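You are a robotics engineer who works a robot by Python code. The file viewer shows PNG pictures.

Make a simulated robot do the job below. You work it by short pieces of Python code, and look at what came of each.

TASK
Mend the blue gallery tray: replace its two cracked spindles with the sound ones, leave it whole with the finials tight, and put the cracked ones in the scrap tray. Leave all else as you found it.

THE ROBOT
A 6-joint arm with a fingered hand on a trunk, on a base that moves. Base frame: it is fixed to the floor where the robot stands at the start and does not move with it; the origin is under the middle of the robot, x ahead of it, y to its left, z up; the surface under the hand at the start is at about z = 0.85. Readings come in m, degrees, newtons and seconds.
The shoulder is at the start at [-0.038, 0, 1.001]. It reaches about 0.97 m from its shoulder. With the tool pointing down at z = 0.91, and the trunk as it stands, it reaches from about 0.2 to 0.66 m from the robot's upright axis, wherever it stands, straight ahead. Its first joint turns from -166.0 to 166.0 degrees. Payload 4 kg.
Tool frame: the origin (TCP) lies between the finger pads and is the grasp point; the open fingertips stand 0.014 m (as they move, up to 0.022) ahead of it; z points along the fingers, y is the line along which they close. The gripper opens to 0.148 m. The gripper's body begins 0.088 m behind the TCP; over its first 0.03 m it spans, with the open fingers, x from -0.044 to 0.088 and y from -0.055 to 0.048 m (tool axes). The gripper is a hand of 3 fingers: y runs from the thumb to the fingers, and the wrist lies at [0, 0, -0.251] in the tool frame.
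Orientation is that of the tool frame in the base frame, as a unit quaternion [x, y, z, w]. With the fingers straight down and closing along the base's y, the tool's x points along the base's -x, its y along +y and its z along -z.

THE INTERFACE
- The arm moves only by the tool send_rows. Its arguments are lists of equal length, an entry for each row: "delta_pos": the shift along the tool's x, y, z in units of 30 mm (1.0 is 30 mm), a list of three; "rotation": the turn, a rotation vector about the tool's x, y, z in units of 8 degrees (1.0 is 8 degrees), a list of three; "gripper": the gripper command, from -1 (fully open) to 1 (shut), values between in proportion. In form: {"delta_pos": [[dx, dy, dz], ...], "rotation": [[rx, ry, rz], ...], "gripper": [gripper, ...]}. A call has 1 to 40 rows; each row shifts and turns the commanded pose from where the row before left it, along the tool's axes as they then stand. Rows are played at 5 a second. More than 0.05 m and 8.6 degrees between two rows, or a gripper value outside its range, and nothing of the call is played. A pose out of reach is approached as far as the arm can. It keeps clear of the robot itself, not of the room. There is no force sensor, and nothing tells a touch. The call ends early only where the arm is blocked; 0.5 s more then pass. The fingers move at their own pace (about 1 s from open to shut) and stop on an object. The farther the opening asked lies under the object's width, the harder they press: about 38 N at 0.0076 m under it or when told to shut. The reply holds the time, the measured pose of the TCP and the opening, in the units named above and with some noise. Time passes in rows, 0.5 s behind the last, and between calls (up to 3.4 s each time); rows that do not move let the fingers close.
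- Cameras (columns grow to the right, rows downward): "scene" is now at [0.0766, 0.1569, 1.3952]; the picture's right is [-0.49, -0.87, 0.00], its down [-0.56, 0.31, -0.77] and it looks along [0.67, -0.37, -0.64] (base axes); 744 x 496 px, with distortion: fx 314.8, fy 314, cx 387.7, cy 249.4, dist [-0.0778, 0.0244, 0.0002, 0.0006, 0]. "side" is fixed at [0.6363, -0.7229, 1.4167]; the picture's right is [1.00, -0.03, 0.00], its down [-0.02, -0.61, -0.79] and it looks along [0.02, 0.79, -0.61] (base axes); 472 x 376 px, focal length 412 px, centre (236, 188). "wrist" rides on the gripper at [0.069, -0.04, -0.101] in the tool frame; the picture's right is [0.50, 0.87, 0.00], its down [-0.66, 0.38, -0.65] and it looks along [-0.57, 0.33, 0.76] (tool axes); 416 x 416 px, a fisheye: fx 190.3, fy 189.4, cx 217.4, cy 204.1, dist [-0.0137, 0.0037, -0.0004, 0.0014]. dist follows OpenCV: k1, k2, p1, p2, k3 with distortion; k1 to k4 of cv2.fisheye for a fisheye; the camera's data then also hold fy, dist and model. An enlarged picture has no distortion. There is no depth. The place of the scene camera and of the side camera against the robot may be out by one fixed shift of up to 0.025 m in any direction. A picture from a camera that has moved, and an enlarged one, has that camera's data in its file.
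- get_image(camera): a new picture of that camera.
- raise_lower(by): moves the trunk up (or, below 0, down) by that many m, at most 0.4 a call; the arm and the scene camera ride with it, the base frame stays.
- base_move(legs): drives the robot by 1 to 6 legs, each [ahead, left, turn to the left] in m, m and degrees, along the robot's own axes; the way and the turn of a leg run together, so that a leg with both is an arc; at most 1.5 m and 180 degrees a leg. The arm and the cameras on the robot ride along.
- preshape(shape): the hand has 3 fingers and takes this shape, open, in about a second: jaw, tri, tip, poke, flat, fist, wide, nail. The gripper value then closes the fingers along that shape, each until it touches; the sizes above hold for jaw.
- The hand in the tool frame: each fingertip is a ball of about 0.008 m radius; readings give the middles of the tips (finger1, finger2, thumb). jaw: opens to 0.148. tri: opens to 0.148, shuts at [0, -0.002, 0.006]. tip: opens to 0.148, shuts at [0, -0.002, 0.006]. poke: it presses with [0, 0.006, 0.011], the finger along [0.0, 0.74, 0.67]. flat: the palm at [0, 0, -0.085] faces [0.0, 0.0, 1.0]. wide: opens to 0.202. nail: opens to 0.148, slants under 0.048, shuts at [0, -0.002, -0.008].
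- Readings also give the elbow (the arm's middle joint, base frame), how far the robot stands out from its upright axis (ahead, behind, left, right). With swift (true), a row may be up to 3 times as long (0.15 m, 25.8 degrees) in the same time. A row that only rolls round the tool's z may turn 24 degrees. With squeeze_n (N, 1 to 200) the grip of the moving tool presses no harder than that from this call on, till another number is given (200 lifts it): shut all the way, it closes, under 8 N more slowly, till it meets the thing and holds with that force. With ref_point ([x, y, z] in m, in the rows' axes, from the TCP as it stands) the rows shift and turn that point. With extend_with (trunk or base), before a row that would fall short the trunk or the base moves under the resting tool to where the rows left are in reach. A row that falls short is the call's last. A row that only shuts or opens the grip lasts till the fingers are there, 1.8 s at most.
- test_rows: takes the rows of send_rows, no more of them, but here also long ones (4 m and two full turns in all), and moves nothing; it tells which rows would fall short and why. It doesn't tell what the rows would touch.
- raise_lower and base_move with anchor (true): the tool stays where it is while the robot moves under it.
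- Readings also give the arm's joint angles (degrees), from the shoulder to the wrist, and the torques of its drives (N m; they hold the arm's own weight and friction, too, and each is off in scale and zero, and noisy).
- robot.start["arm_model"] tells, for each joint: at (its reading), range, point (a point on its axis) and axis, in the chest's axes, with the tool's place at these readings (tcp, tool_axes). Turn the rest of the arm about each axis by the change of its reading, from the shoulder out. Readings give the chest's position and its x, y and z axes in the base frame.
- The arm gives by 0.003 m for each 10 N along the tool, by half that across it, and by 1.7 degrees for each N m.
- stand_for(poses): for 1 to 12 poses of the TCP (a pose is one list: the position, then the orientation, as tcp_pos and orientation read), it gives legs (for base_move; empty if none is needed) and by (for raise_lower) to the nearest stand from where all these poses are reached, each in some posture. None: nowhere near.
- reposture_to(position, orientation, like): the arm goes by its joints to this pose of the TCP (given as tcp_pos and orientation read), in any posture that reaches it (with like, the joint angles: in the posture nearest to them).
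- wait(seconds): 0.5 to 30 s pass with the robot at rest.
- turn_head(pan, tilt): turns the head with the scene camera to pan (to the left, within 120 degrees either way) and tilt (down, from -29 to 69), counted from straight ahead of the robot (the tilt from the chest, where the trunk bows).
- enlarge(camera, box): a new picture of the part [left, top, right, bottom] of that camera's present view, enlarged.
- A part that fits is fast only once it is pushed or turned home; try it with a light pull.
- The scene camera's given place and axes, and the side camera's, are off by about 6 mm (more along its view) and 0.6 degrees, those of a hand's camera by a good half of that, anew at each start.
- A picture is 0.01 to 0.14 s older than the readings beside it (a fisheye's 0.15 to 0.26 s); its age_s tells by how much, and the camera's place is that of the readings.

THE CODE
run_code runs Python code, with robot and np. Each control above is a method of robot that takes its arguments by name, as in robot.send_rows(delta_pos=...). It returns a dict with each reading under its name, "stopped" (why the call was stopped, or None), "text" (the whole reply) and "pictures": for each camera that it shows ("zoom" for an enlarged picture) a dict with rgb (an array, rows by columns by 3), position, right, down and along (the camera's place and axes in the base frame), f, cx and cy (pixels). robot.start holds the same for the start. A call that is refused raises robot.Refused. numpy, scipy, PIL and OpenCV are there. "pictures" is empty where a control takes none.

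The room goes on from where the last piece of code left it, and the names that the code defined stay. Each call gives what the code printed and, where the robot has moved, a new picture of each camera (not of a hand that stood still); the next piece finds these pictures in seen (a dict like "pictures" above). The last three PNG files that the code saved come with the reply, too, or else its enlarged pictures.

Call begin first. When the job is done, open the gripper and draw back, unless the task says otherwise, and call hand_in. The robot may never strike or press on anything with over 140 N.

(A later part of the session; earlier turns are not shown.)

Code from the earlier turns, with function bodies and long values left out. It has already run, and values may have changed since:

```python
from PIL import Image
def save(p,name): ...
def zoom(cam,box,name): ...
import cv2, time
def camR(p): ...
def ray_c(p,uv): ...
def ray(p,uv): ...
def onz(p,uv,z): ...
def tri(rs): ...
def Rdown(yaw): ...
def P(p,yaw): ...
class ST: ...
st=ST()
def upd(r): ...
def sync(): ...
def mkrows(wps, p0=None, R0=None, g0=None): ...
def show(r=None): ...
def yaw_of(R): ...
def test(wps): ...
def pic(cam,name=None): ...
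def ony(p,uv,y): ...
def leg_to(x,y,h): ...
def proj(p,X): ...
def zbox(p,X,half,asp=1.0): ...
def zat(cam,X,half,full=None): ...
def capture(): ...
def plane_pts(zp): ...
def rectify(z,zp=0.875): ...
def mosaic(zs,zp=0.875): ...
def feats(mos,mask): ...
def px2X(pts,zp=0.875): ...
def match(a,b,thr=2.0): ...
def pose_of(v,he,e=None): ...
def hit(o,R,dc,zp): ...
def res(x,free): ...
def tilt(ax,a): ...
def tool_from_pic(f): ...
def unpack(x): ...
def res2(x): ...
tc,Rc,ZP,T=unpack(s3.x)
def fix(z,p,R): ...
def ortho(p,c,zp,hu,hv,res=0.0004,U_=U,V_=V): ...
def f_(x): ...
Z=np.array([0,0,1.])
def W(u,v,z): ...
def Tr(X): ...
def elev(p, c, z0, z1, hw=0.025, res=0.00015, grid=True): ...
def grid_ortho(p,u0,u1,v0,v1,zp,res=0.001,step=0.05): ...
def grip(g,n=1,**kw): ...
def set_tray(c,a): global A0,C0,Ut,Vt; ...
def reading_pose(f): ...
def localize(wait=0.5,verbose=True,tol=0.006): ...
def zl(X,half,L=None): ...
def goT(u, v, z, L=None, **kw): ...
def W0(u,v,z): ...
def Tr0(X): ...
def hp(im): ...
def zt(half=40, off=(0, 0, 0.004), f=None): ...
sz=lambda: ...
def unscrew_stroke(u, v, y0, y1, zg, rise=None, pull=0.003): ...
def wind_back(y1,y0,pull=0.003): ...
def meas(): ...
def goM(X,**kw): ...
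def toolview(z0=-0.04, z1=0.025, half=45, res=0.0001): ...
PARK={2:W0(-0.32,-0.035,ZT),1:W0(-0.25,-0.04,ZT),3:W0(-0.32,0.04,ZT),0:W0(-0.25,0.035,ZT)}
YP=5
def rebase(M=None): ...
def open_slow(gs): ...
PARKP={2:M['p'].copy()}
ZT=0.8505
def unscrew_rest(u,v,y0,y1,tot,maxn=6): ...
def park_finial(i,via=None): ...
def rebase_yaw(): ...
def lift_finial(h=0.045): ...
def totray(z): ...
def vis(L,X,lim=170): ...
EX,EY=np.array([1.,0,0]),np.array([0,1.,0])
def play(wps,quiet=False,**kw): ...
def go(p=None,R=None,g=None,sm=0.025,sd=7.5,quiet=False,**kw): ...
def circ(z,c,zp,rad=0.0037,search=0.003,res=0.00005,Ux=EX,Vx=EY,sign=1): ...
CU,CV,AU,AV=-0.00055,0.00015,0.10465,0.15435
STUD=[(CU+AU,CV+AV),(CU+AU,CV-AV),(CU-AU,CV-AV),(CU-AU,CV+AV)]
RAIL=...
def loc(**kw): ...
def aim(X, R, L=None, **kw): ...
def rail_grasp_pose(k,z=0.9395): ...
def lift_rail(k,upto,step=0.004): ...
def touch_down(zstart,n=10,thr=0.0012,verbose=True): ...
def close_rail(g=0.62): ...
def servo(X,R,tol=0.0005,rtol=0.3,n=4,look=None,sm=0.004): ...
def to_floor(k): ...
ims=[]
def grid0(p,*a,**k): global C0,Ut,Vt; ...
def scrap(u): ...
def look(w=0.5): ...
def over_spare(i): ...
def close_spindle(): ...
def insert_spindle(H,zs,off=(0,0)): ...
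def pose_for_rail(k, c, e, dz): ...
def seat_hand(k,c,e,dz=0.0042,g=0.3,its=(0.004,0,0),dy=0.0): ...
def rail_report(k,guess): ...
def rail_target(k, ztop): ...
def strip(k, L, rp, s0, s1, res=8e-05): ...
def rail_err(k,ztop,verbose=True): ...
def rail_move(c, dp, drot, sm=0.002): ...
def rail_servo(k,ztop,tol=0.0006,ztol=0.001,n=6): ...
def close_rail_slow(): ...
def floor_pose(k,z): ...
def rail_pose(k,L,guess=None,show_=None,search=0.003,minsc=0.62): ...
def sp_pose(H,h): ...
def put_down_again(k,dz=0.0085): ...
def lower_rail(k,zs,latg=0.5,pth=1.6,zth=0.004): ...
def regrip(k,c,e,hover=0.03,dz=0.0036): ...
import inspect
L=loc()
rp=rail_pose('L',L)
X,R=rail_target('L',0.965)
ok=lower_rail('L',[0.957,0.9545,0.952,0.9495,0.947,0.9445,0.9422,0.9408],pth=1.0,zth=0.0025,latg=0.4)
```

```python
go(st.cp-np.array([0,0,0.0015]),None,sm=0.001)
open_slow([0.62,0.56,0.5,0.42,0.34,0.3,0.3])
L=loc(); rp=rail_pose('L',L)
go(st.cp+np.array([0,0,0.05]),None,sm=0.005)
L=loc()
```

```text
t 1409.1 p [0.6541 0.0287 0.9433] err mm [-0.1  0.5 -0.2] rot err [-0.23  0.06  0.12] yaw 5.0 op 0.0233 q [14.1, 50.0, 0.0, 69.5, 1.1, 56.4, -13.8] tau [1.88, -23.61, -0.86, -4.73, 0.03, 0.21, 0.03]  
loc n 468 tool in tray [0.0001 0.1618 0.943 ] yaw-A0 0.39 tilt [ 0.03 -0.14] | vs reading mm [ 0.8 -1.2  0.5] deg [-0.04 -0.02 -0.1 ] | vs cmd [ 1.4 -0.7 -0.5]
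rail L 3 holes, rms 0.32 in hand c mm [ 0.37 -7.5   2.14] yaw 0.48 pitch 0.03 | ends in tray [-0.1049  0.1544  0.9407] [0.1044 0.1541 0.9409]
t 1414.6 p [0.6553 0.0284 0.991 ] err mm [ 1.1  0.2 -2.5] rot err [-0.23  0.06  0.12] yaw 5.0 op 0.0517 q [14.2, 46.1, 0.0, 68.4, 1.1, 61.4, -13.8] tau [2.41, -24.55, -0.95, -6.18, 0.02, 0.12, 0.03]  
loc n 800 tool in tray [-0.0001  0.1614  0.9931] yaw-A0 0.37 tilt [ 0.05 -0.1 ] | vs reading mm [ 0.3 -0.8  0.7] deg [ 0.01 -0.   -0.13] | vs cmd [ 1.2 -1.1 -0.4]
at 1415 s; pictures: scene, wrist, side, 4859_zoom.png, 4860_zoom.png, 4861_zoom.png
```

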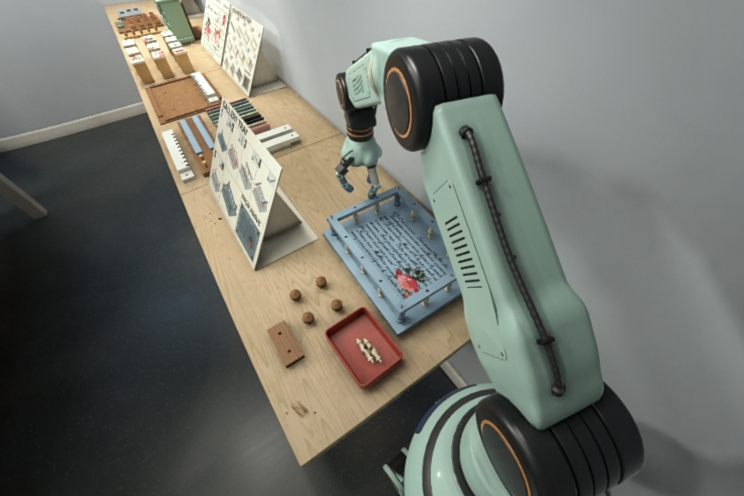

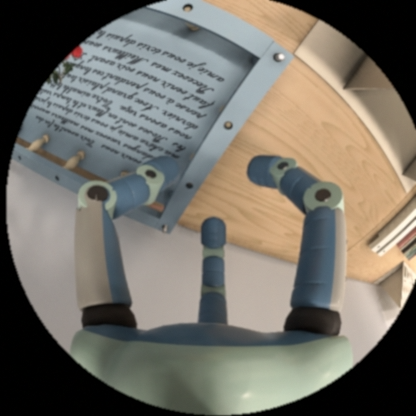

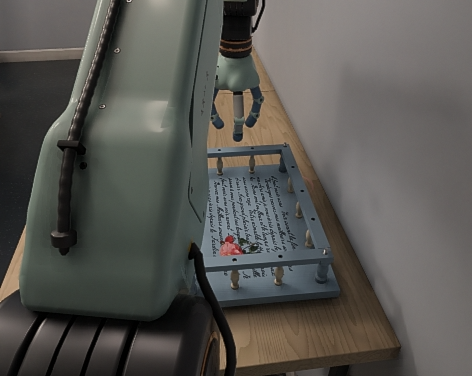

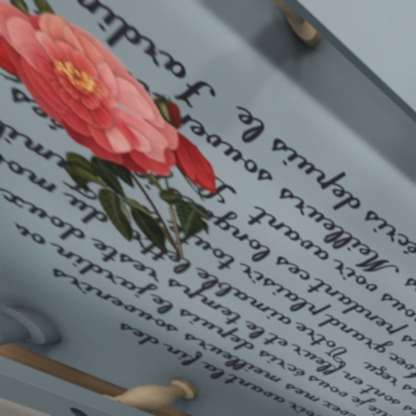

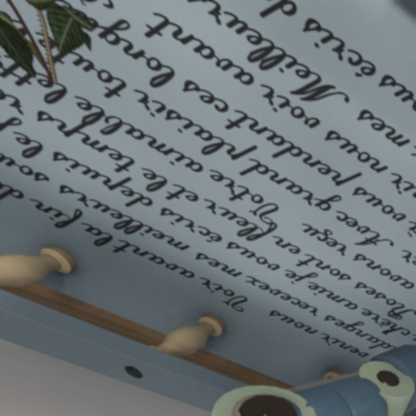

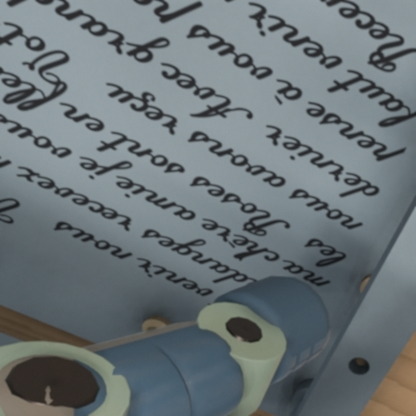

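```python
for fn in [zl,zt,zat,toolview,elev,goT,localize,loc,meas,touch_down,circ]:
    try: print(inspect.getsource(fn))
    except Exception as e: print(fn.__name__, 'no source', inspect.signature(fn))
print(PARK,PARKP,YP,STUD)
a=robot.enlarge(camera='scene',box=[195,95,315,275])['pictures']['zoom']['rgb']
Image.fromarray(a).save('a.png')
ims=[zat('side',W(u,v,0.94),0.035)['rgb'] for u,v in STUD]
Image.fromarray(np.vstack([np.hstack(ims[:2]),np.hstack(ims[2:])])).save('b.png')
```

```text
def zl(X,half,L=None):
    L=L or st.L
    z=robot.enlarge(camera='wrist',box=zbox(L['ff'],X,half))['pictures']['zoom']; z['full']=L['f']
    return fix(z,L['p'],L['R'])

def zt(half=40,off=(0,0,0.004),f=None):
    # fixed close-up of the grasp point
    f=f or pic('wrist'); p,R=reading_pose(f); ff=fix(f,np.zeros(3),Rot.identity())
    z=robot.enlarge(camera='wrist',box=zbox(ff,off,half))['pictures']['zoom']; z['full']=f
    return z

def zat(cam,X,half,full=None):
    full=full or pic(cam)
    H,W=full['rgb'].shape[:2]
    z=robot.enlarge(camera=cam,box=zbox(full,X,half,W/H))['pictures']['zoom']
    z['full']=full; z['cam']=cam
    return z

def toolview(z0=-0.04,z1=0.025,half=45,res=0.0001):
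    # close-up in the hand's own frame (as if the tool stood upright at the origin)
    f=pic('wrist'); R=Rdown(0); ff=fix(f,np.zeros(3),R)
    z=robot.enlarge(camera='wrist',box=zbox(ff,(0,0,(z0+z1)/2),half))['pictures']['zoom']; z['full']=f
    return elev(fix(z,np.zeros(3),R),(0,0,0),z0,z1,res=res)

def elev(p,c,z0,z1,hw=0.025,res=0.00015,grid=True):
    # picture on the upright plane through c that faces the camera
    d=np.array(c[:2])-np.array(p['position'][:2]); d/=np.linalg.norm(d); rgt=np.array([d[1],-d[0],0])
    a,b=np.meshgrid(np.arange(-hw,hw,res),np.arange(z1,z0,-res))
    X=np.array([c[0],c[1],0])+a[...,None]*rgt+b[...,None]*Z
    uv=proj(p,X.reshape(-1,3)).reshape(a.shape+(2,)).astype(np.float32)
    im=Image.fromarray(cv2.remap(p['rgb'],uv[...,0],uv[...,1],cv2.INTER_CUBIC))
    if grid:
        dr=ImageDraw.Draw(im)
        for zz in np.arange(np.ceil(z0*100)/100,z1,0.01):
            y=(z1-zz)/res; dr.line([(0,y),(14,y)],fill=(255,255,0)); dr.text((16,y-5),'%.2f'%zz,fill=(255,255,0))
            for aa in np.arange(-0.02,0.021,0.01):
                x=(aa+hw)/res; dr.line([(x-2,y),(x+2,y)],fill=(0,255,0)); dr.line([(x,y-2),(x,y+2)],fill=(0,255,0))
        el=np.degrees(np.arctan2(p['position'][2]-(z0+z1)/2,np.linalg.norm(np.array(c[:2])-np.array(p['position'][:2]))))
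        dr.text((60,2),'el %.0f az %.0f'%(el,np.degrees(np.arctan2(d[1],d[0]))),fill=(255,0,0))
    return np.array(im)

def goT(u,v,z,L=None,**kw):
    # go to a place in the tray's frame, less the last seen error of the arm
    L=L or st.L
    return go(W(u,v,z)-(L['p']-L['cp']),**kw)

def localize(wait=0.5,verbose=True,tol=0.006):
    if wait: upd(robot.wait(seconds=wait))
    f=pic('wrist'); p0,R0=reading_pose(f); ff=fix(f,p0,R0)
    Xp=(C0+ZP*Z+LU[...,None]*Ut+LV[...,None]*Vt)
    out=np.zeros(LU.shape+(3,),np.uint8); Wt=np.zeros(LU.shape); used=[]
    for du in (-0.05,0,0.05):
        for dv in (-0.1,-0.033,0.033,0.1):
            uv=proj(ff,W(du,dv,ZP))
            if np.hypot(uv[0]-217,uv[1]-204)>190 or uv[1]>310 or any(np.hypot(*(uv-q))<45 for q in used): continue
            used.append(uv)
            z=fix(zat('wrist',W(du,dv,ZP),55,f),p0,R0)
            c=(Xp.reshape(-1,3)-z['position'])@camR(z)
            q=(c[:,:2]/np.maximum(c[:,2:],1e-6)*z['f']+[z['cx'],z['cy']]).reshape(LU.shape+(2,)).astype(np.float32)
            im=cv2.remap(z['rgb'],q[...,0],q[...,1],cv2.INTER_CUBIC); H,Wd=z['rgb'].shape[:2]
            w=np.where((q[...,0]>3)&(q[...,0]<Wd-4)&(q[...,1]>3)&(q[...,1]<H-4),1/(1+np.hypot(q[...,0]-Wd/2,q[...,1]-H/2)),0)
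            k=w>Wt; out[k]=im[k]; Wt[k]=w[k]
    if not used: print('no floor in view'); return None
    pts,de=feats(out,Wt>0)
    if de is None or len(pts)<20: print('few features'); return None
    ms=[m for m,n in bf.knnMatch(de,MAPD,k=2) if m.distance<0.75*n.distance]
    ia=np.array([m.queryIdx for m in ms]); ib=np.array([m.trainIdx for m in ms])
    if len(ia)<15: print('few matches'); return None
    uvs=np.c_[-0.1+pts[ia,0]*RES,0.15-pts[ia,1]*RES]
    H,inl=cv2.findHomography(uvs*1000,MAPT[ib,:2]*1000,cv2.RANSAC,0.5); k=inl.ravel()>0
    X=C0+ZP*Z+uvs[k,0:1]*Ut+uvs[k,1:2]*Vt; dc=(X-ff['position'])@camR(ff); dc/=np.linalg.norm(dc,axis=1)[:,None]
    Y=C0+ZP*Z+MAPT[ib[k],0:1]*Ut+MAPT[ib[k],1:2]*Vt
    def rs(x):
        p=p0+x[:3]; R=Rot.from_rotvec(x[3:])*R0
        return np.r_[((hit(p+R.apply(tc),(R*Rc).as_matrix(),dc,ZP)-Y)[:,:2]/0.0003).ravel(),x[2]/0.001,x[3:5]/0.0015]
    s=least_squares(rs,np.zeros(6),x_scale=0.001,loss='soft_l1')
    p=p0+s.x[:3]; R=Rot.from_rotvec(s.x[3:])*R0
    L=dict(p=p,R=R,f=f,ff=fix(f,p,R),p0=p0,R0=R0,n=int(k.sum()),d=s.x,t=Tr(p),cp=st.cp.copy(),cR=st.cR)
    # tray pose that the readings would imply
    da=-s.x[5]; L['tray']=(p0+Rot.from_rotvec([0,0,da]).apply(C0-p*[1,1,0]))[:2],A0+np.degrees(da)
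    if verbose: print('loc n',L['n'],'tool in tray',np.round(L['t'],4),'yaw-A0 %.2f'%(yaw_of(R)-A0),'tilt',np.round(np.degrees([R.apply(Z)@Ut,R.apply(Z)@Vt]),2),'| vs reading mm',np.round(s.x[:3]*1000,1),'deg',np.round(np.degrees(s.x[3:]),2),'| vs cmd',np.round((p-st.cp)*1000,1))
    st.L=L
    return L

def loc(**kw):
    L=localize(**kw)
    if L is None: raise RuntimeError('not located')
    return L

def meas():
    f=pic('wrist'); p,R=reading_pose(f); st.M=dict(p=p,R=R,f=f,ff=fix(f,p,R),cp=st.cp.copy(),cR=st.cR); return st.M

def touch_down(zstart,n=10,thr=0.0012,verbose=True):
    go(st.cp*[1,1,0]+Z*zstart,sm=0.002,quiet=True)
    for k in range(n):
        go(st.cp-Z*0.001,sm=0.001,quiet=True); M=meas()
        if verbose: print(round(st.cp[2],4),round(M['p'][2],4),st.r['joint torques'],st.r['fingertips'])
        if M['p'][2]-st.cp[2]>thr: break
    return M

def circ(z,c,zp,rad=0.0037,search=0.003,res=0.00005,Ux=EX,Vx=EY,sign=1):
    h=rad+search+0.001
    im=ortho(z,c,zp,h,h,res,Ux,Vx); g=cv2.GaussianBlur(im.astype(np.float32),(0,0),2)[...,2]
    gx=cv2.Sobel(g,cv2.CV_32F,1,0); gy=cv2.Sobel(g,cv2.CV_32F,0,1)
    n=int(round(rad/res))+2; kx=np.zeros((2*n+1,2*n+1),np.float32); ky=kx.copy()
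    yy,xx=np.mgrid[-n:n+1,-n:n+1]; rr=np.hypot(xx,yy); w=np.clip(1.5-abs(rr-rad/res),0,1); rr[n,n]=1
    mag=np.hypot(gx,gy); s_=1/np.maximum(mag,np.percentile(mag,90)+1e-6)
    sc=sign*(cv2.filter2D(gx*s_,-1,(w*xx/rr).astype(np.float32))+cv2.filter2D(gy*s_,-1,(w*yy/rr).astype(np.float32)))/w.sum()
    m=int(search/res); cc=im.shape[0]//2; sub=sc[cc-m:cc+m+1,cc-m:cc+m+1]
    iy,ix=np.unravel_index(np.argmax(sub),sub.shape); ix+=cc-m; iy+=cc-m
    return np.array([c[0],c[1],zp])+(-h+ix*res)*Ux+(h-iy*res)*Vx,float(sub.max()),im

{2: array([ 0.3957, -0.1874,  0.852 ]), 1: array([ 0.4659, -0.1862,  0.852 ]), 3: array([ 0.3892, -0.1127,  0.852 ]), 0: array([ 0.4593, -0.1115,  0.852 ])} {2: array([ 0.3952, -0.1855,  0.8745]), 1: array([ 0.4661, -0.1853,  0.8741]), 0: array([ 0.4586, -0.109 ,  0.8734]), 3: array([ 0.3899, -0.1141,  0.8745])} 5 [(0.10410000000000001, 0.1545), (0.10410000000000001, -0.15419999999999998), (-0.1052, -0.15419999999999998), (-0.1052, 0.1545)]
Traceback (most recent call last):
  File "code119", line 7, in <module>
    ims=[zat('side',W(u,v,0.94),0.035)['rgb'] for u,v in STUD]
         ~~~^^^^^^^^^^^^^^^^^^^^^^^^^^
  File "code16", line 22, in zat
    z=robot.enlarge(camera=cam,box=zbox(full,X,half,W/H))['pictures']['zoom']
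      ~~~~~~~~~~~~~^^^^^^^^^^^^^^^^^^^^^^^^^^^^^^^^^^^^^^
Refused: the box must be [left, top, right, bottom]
at 1415 s; pictures: a.png
```

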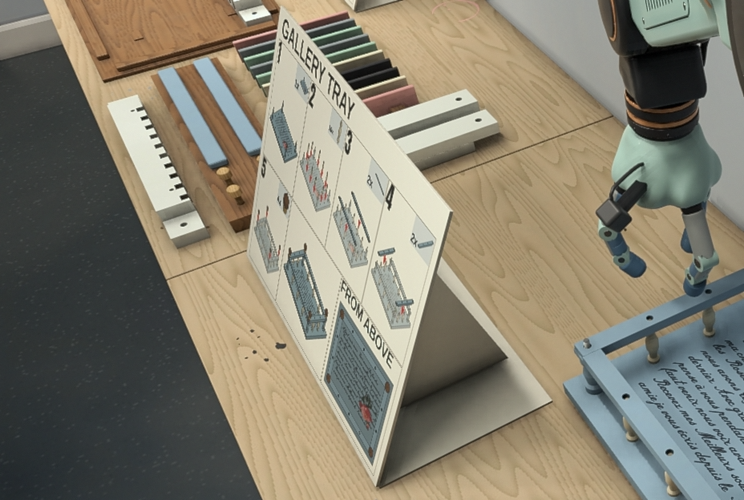

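```python
ims=[zat('side',W(u,v,0.93),25)['rgb'] for u,v in STUD]
Image.fromarray(np.vstack([np.hstack(ims[:2]),np.hstack(ims[2:])])).save('b.png')
L=st.L
ims=[zl(W(u,v,0.94),25)['rgb'] for u,v in [STUD[0],STUD[3]]]
Image.fromarray(np.hstack(ims)).save('a.png')
Image.fromarray(zat('scene',W(0,0,0.92),70)['rgb']).save('c.png')
```

```text
at 1415 s; pictures: b.png, a.png, c.png
```

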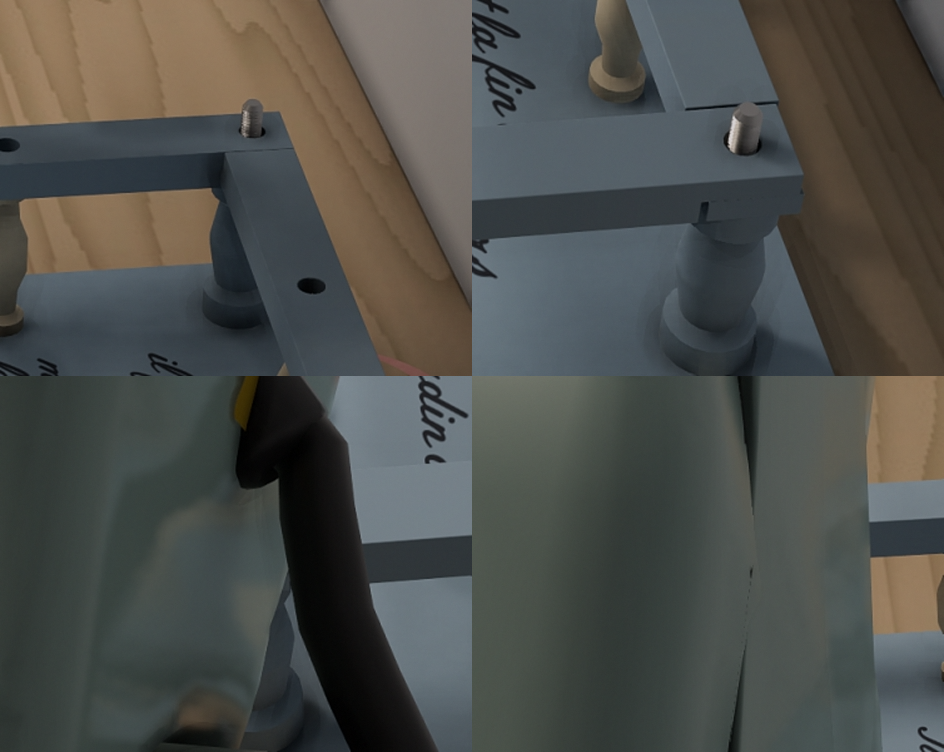

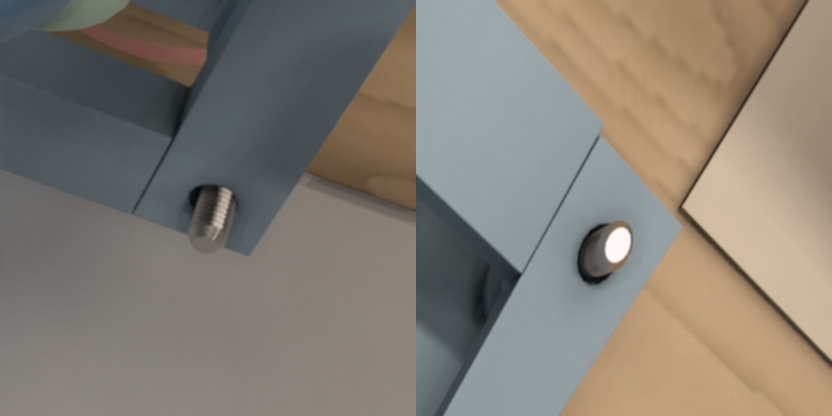

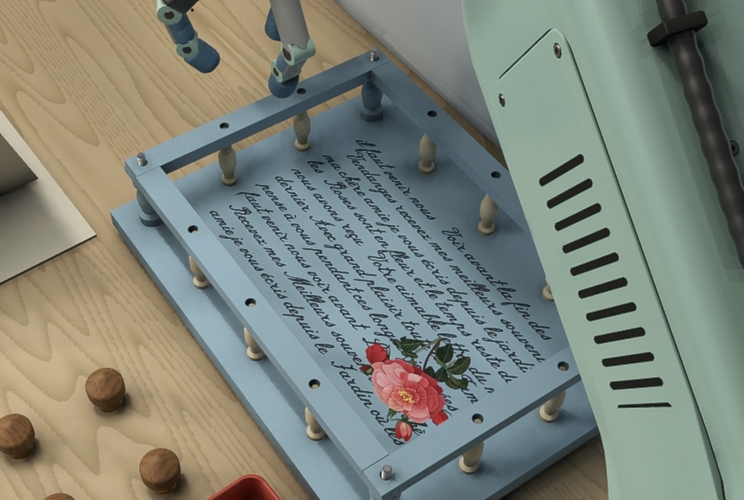

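```python
go(W(0,0.05,1.03),None,sm=0.015,quiet=True)
grip(0.38,2)
go(W0(-0.25,-0.02,1.03),Rdown(YP),sm=0.02,quiet=True)
go(PARKP[2]*[1,1,0]+Z*1.0,Rdown(YP),sm=0.02,quiet=True)
rebase(look()); go(PARKP[2]*[1,1,0]+Z*0.915,Rdown(YP),sm=0.012)
M=look(); print(M['p'],st.op,st.r['fingertips'])
def zm(X,half,M=None):
    M=M or st.M
    z=robot.enlarge(camera='wrist',box=zbox(M['ff'],X,half))['pictures']['zoom']; z['full']=M['f']
    return fix(z,M['p'],M['R'])
z=zm(PARKP[2]*[1,1,0]+Z*0.868,40)
Image.fromarray(elev(z,PARKP[2],0.84,0.895,res=0.0001)).save('a.png')
```

```text
t 1424.3 p [ 0.3967 -0.1876  0.917 ] err mm [ 1.5 -2.1  2. ] rot err [-0.36  0.33  0.04] yaw 5.0 op 0.0464 q [-16.2, 30.6, 0.0, 116.2, -1.5, 29.2, 18.3] tau [2.08, -17.85, -1.01, -4.05, 0.0, -0.01, 0.01]  
[ 0.3969 -0.1872  0.9176] 0.0464 [[0.0264, 0.0147, 0.0045], [-0.0268, 0.0143, 0.0052], [0.0003, -0.0313, 0.006]]
at 1425 s; pictures: scene, wrist, side, a.png
```

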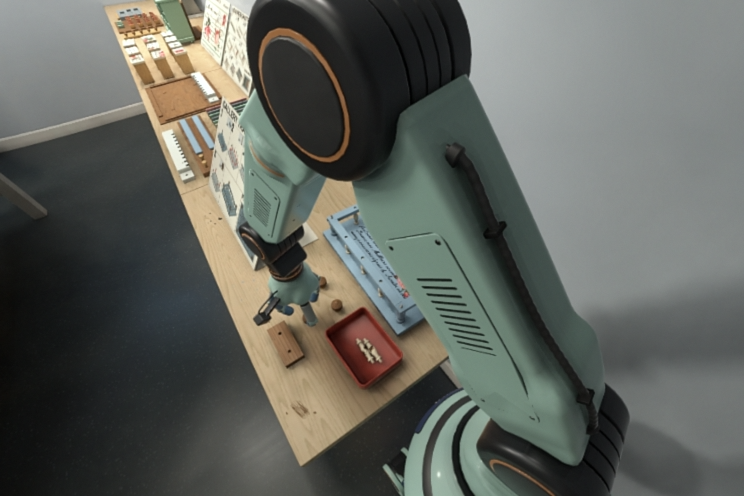

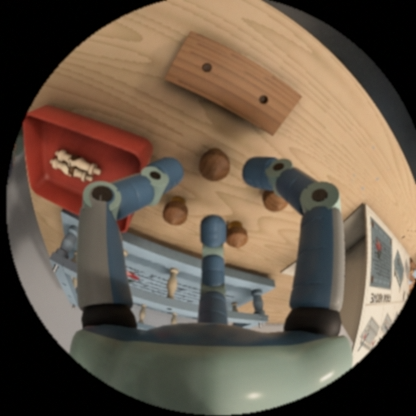

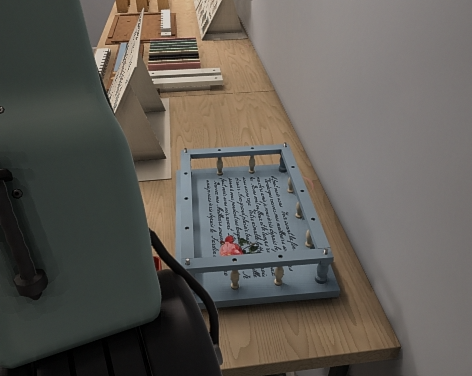

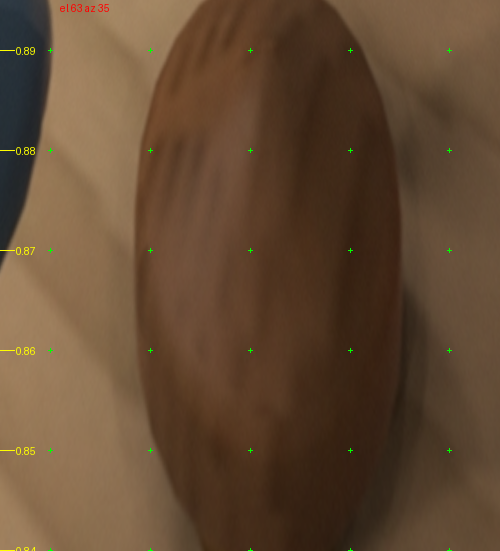

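```python
print(tc, Rc.as_matrix())
im=ortho(z,PARKP[2],0.8684,0.025,0.025,0.0001,EX,EY)
im=im.copy(); cv2.circle(im,(250,250),133,(0,255,0),1); cv2.drawMarker(im,(250,250),(0,255,0))
Image.fromarray(im).save('a.png'); Image.fromarray(z['rgb']).save('b.png')
Image.fromarray(zat('scene',PARKP[1],20)['rgb']).save('c.png')
```

```text
[ 0.0691 -0.0376 -0.0985] [[ 0.5053 -0.6584 -0.5579]
 [ 0.8629  0.3822  0.3306]
 [-0.0045 -0.6485  0.7612]]
at 1425 s; pictures: a.png, b.png, c.png
```

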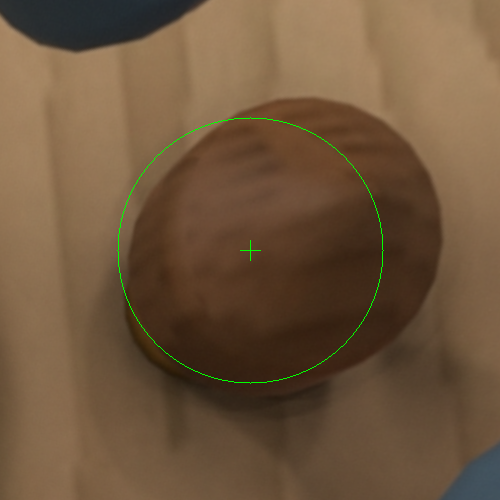

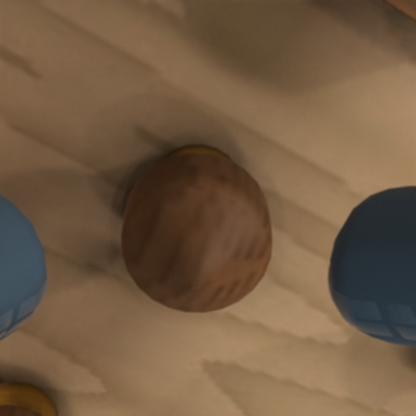

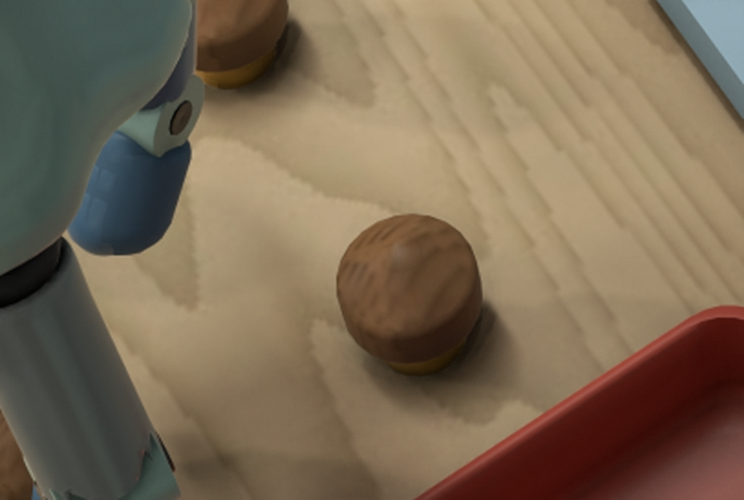

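```python
def ray(z,uv):
    d=camR(z)@np.array([(uv[0]-z['cx'])/z['f'],(uv[1]-z['cy'])/z['f'],1.0]); return d/np.linalg.norm(d)
def onz(z,uv,zp):
    d=ray(z,uv); o=np.array(z['position']); return o+d*(zp-o[2])/d[2]
X=onz(z,(197,145.5),ZT); d=X[:2]-z['position'][:2]; d/=np.linalg.norm(d); c=X[:2]+0.009*d
print(c,(c-PARKP[2][:2])*1000)
def draw_fin(z,base,axis=Z,sc=2):
    im=cv2.resize(z['rgb'],None,fx=sc,fy=sc,interpolation=cv2.INTER_CUBIC)
    a=np.cross(axis,[1,0,0]); a/=np.linalg.norm(a); b=np.cross(axis,a); t=np.linspace(0,2*np.pi,60)
    for r,h,col in [(0.009,0,(255,255,0)),(0.01335,0.012,(0,255,0)),(0.01335,0.024,(0,255,255)),(0.0005,0.036,(255,0,0))]:
        P=np.array(base)+h*axis+r*(np.cos(t)[:,None]*a+np.sin(t)[:,None]*b)
        for q in proj(z,P): cv2.circle(im,tuple(int(round(x)) for x in (q+0.5)*sc-0.5),1,col,-1)
    return im
Image.fromarray(draw_fin(z,[c[0],c[1],ZT])).save('a.png')
```

```text
[ 0.398  -0.1859] [ 2.8542 -0.3939]
at 1425 s; pictures: a.png
```

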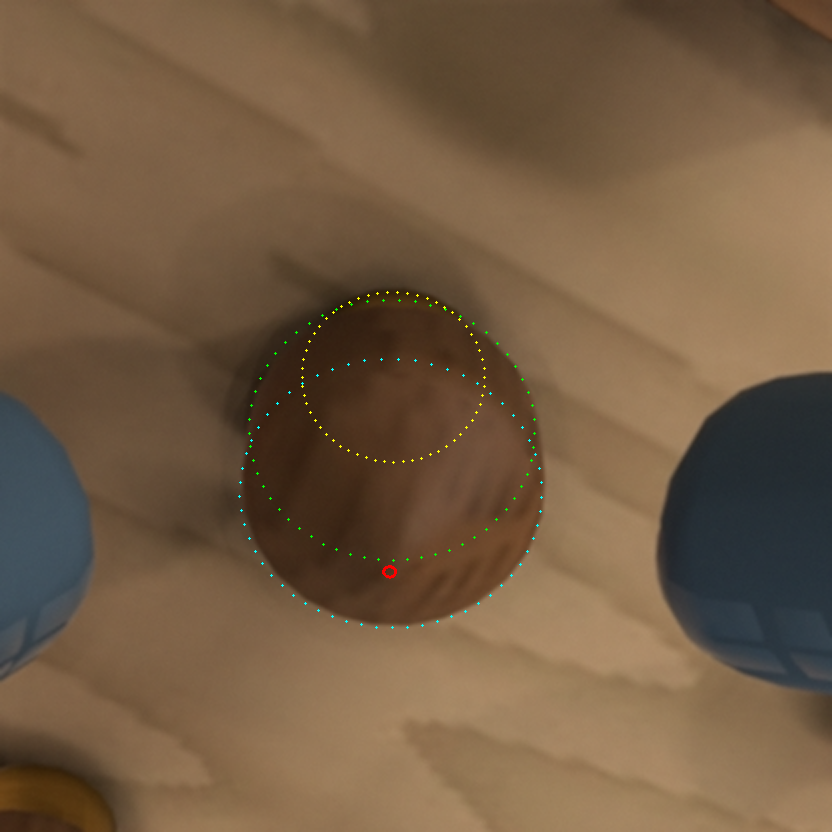

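```python
FC=np.array([c[0],c[1],ZT])
aim(FC*[1,1,0]+Z*0.89,Rdown(YP),L=st.M,sm=0.005)
servo(FC*[1,1,0]+Z*0.8745,Rdown(YP),tol=0.0006,rtol=0.4,look=look,n=3)
z=zm(FC+Z*0.018,50); Image.fromarray(draw_fin(z,FC)).save('a.png')
```

```text
t 1426.3 p [ 0.3968 -0.1852  0.8886] err mm [ 0.5 -1.1  1.2] rot err [-0.12  0.49 -0.12] yaw 4.9 op 0.0464 q [-16.0, 34.5, 0.0, 116.0, -2.5, 25.2, 19.1] tau [1.67, -18.53, -0.9, -3.19, -0.06, -0.05, 0.01]  
servo 3 left mm [-0.54 -1.11  1.12] deg [0.1  0.25 0.05]
at 1430 s; pictures: scene, wrist, side, a.png
```

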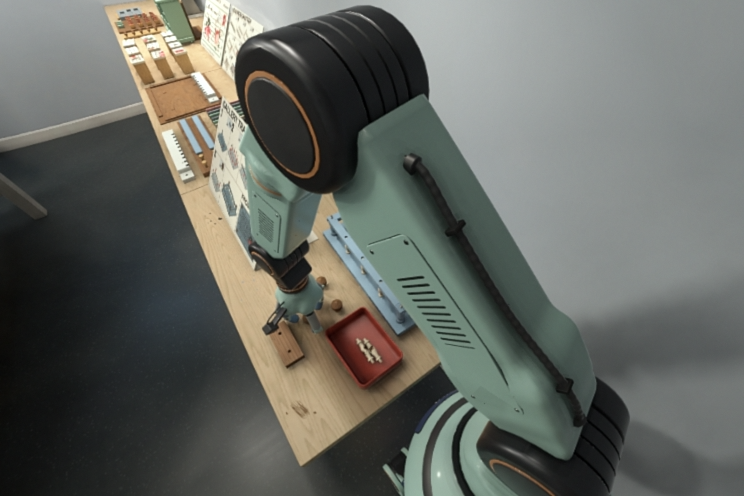

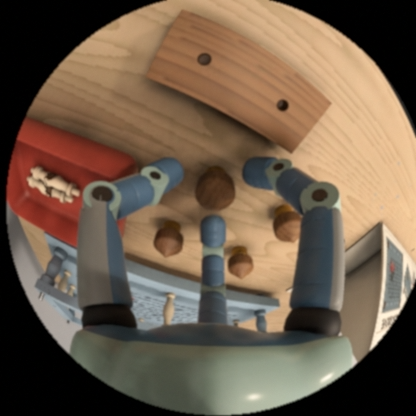

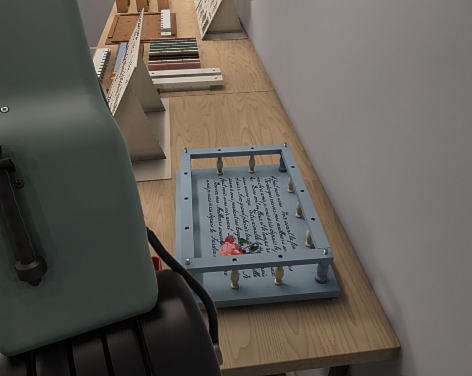

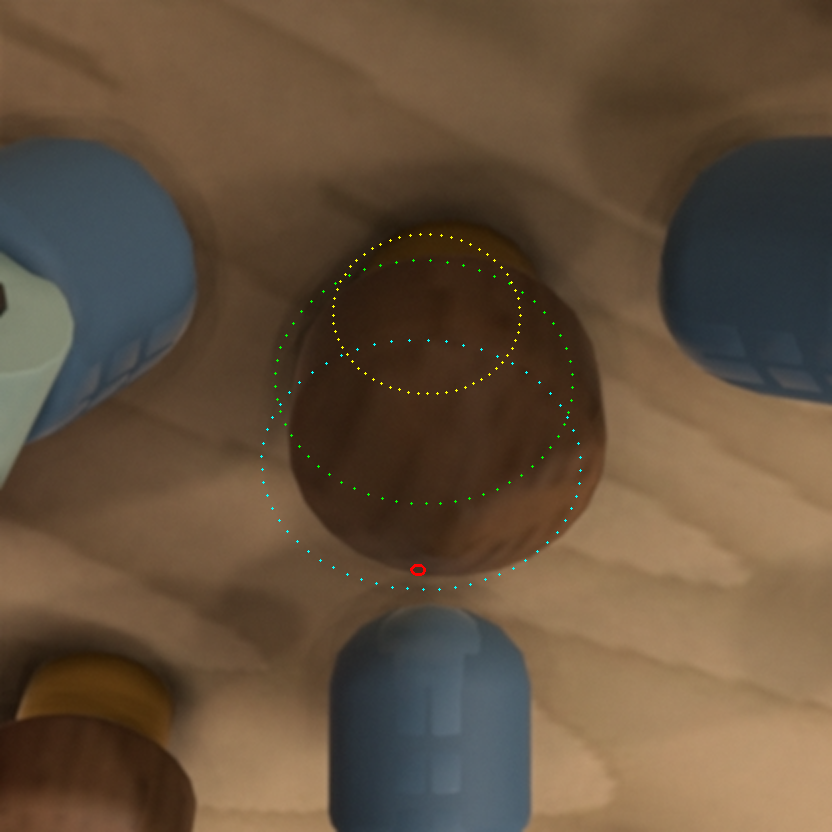

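```python
from scipy.spatial import ConvexHull
from scipy.optimize import minimize
from scipy.ndimage import map_coordinates
PROF=[(0.009,0.0),(0.009,0.007),(0.0125,0.012),(0.0132,0.023),(0.0105,0.029),(0.001,0.036)]
def fin_outline(z,base,axis):
    a=np.cross(axis,[1,0,0]); a/=np.linalg.norm(a); b=np.cross(axis,a); t=np.linspace(0,2*np.pi,72,endpoint=False)
    ring=lambda r,h: proj(z,np.array(base)+h*axis+r*(np.cos(t)[:,None]*a+np.sin(t)[:,None]*b))
    out=[]
    polys=[]
    for part in (PROF[:2],PROF[2:]):
        P=np.vstack([ring(r,h) for r,h in part]); H=P[ConvexHull(P).vertices]; polys.append(H)
    for k,H in enumerate(polys):
        H2=np.vstack([H,H[:1]]); s=np.r_[0,np.cumsum(np.linalg.norm(np.diff(H2,axis=0),axis=1))]
        ss=np.linspace(0,s[-1],120,endpoint=False); Q=np.c_[np.interp(ss,s,H2[:,0]),np.interp(ss,s,H2[:,1])]
        T=np.roll(Q,-1,0)-np.roll(Q,1,0); N=np.c_[T[:,1],-T[:,0]]; N/=np.linalg.norm(N,axis=1)[:,None]
        if ((Q-Q.mean(0))*N).sum()<0: N=-N
        if k==0:
            keep=np.array([cv2.pointPolygonTest(polys[1].astype(np.float32),(float(q[0]),float(q[1])),True)<-1 for q in Q]); Q,N=Q[keep],N[keep]
        else:
            keep=np.array([cv2.pointPolygonTest(polys[0].astype(np.float32),(float(q[0]),float(q[1])),True)<1 for q in Q]); Q,N=Q[keep],N[keep]
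        out.append((Q,N))
    return out
def fin_fit(z,base,axis=Z,search=0.004,show=None):
    im=cv2.GaussianBlur(np.log(z['rgb'].astype(np.float32)+8),(0,0),1.0)
    def score(Q,N):
        a=np.stack([map_coordinates(im[...,c],(Q+1.5*N)[:,::-1].T,order=1)-map_coordinates(im[...,c],(Q-1.5*N)[:,::-1].T,order=1) for c in range(3)],1)
        return np.tanh(np.linalg.norm(a,axis=1)/0.35).sum()
    base=np.array(base,float); o=fin_outline(z,base,axis)
    def shifted(d):
        s=0
        for (Q,N),h,w in zip(o,(0.0,0.02),(0.6,1)):
            if len(Q): s+=w*score(Q+proj(z,base+h*axis+[d[0],d[1],0])-proj(z,base+h*axis),N)
        return s
    g=np.arange(-search,search+1e-9,0.0003); S=np.array([[shifted((x,y)) for y in g] for x in g]); i,j=np.unravel_index(S.argmax(),S.shape)
    base=base+[g[i],g[j],0]; o=fin_outline(z,base,axis)
    r=minimize(lambda d:-shifted(d/1000),[0,0],method='Nelder-Mead',options=dict(initial_simplex=[[0,0],[0.2,0],[0,0.2]],xatol=0.02))
    base=base+[r.x[0]/1000,r.x[1]/1000,0]
    if show:
        v=cv2.resize(z['rgb'],None,fx=2,fy=2,interpolation=cv2.INTER_CUBIC); v=(255*(v/255.)**0.7).astype(np.uint8)
        for Q,N in fin_outline(z,base,axis):
            for q in Q[::2]: cv2.circle(v,tuple(int(round(x)) for x in (q+0.5)*2-0.5),1,(0,255,0),-1)
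        Image.fromarray(v).save(show)
    return base,-r.fun
b,s=fin_fit(z,FC,show='a.png'); print(b,s,(b-st.M['p'])*1000)
```

```text
[ 0.3953 -0.185   0.8505] 79.39317321777344 [ -3.2918  -0.2522 -22.8817]
at 1430 s; pictures: a.png
```

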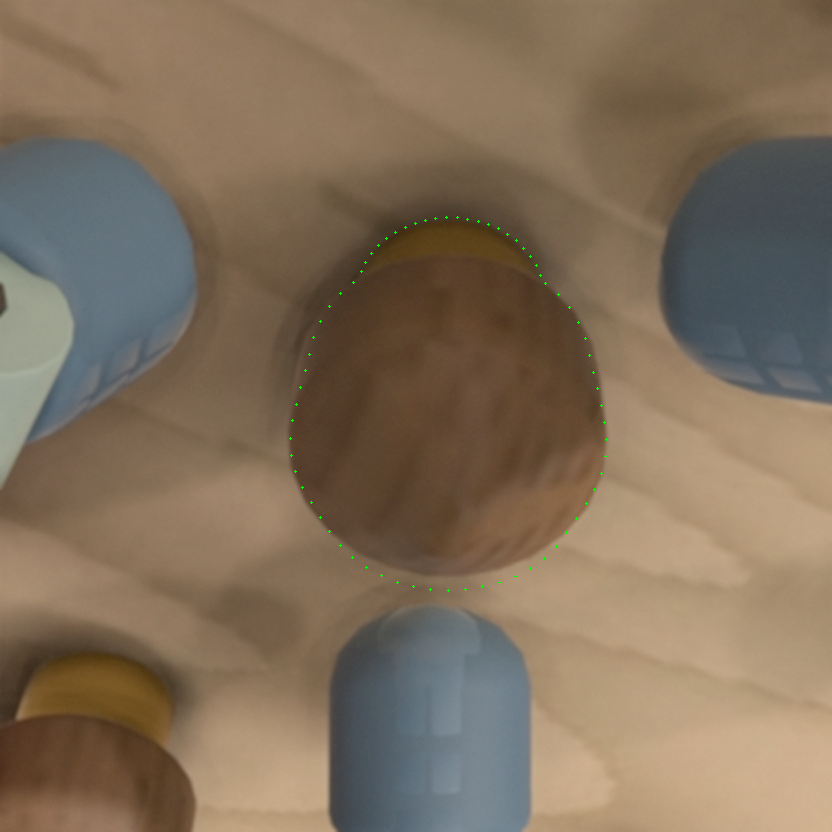

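```python
PROF=[(0.009,0.0),(0.009,0.007),(0.0126,0.012),(0.0132,0.0225),(0.0075,0.030),(0.001,0.035)]
def fin_see(guess,show=None,search=0.004):
    M=look(); z=zm(np.array(guess)+Z*0.018,50); b,s=fin_fit(z,guess,search=search,show=show)
    print('   finial from TCP mm',np.round((b-M['p'])*1000,2),'score %.0f'%s,'at',np.round(b,4),'tilt',np.round(np.degrees(M['R'].apply(Z)[:2]),2)); return M,b
for k in range(3):
    M,b=fin_see(b,'a.png')
```

```text
finial from TCP mm [ -2.72   0.11 -22.88] score 86 at [ 0.3959 -0.1846  0.8505] tilt [ 0.25 -0.1 ]
   finial from TCP mm [ -2.75   0.16 -22.88] score 82 at [ 0.3959 -0.1846  0.8505] tilt [ 0.25 -0.1 ]
   finial from TCP mm [ -2.74   0.14 -22.88] score 85 at [ 0.3959 -0.1846  0.8505] tilt [ 0.25 -0.1 ]
at 1432 s; pictures: scene, wrist, side, a.png
```

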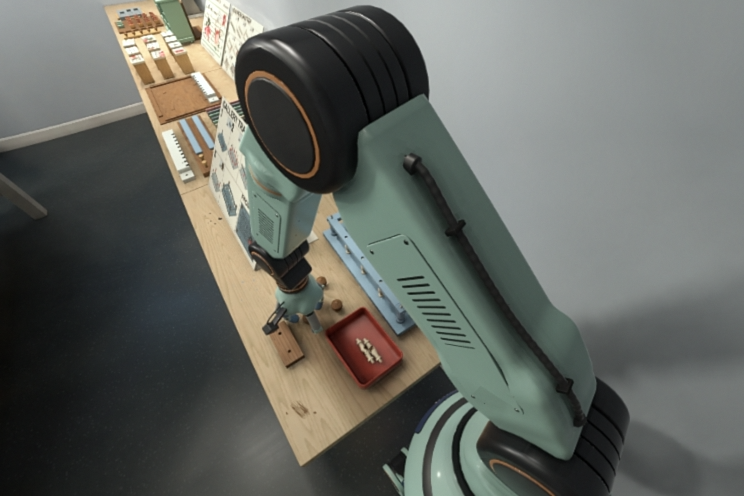

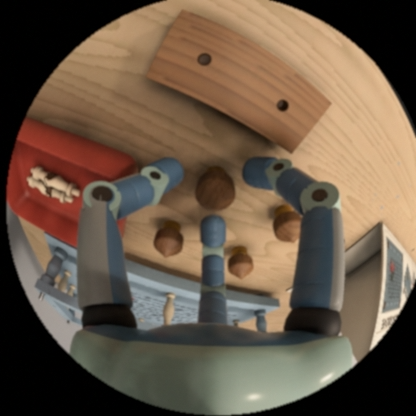

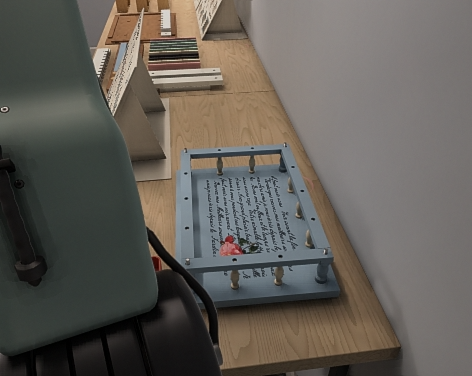

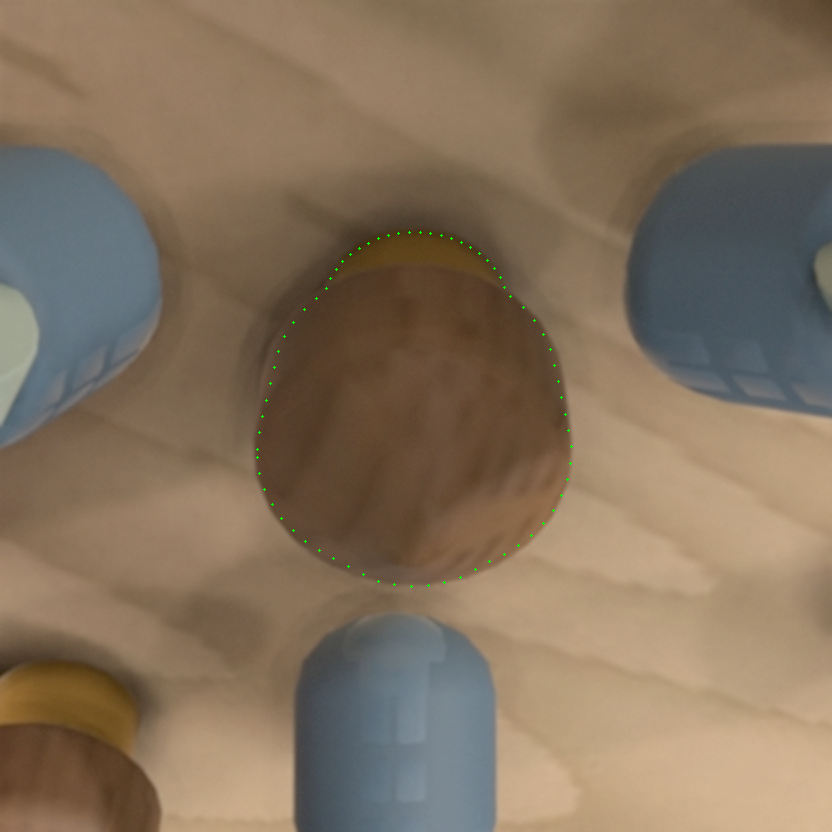

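```python
def fin_centre(b,zt_=0.8745,n=5,tol=0.0006):
    for k in range(n+1):
        M,b=fin_see(b,'a.png')
        e=b-(M['p']+M['R'].apply([0,-0.0005,0])); e[2]=zt_-M['p'][2]
        if (np.abs(e[:2]).max()<tol and abs(e[2])<0.0012) or k==n: break
        gn=np.where(np.abs(e)>0.002,0.8,0.5)
        go(st.cp+np.where(np.abs(e)>0.0003,gn*e,0),None,sm=0.003,quiet=True)
    return b
b=fin_centre(b)
```

```text
finial from TCP mm [ -2.66   0.23 -22.88] score 82 at [ 0.396  -0.1845  0.8505] tilt [ 0.25 -0.1 ]
   finial from TCP mm [  0.61   1.   -24.5 ] score 67 at [ 0.3972 -0.1848  0.8505] tilt [ 0.17 -0.08]
   finial from TCP mm [  0.03   0.06 -24.42] score 68 at [ 0.3976 -0.1842  0.8505] tilt [ 0.18 -0.15]
at 1434 s; pictures: scene, wrist, side, a.png
```

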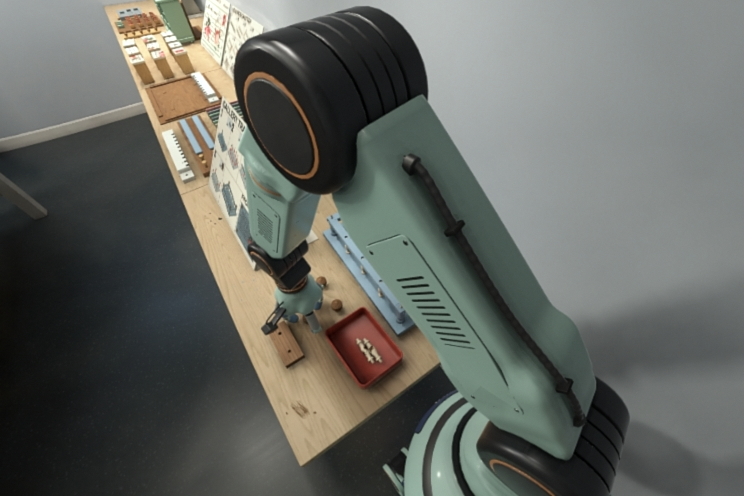

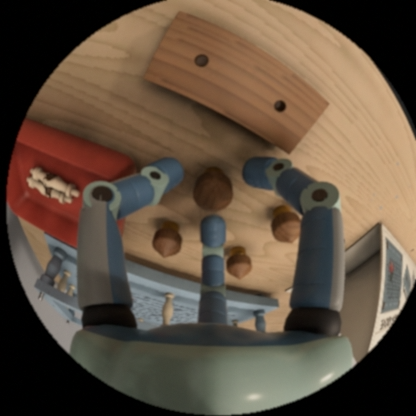

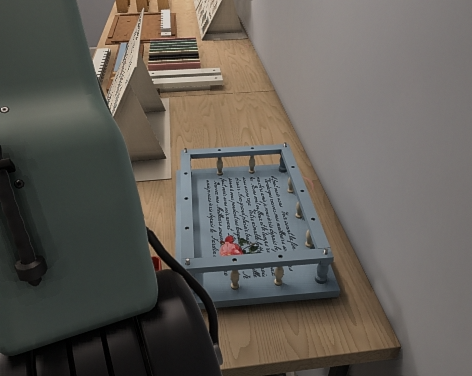

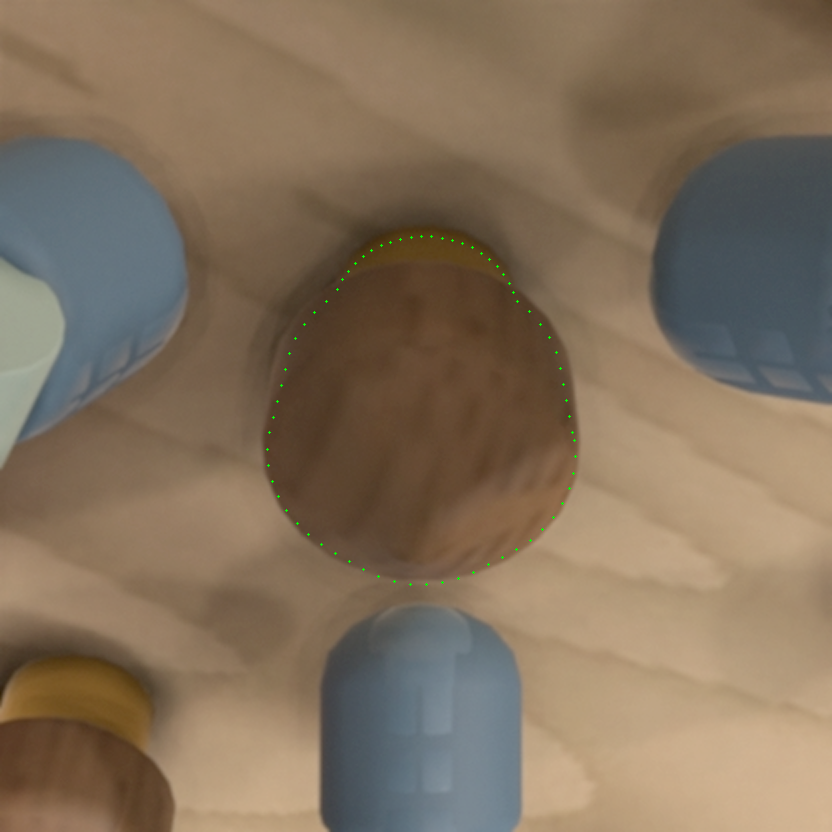

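```python
PROF=[(0.009,0.0),(0.009,0.007),(0.0131,0.0128),(0.01335,0.0215),(0.0070,0.030),(0.001,0.035)]
M,b=fin_see(b,'a.png')
grip(0.55,4); print(st.op); grip(1.0,1,squeeze_n=3); print(st.op,st.r['fingertips']); grip(1.0,2,squeeze_n=6); r=grip(1.0,3,squeeze_n=10); print(r['opening'],r['fingertips'])
M,b2=fin_see(b,'b.png',search=0.002)
Image.fromarray(toolview(-0.045,0.02)).save('c.png')
```

```text
finial from TCP mm [  0.91   0.65 -24.42] score 64 at [ 0.3985 -0.1837  0.8505] tilt [ 0.18 -0.14]
0.0327
0.0229 [[0.0183, 0.0098, 0.006], [-0.0161, 0.0101, 0.0056], [-0.0003, -0.0193, 0.0066]]
0.0235 [[0.0175, 0.0102, 0.0052], [-0.0165, 0.0092, 0.0043], [-0.0003, -0.0193, 0.0066]]
   finial from TCP mm [  3.16   2.47 -24.72] score 73 at [ 0.4008 -0.1819  0.8505] tilt [ 0.18 -0.15]
at 1439 s; pictures: scene, wrist, side, a.png, b.png, c.png
```

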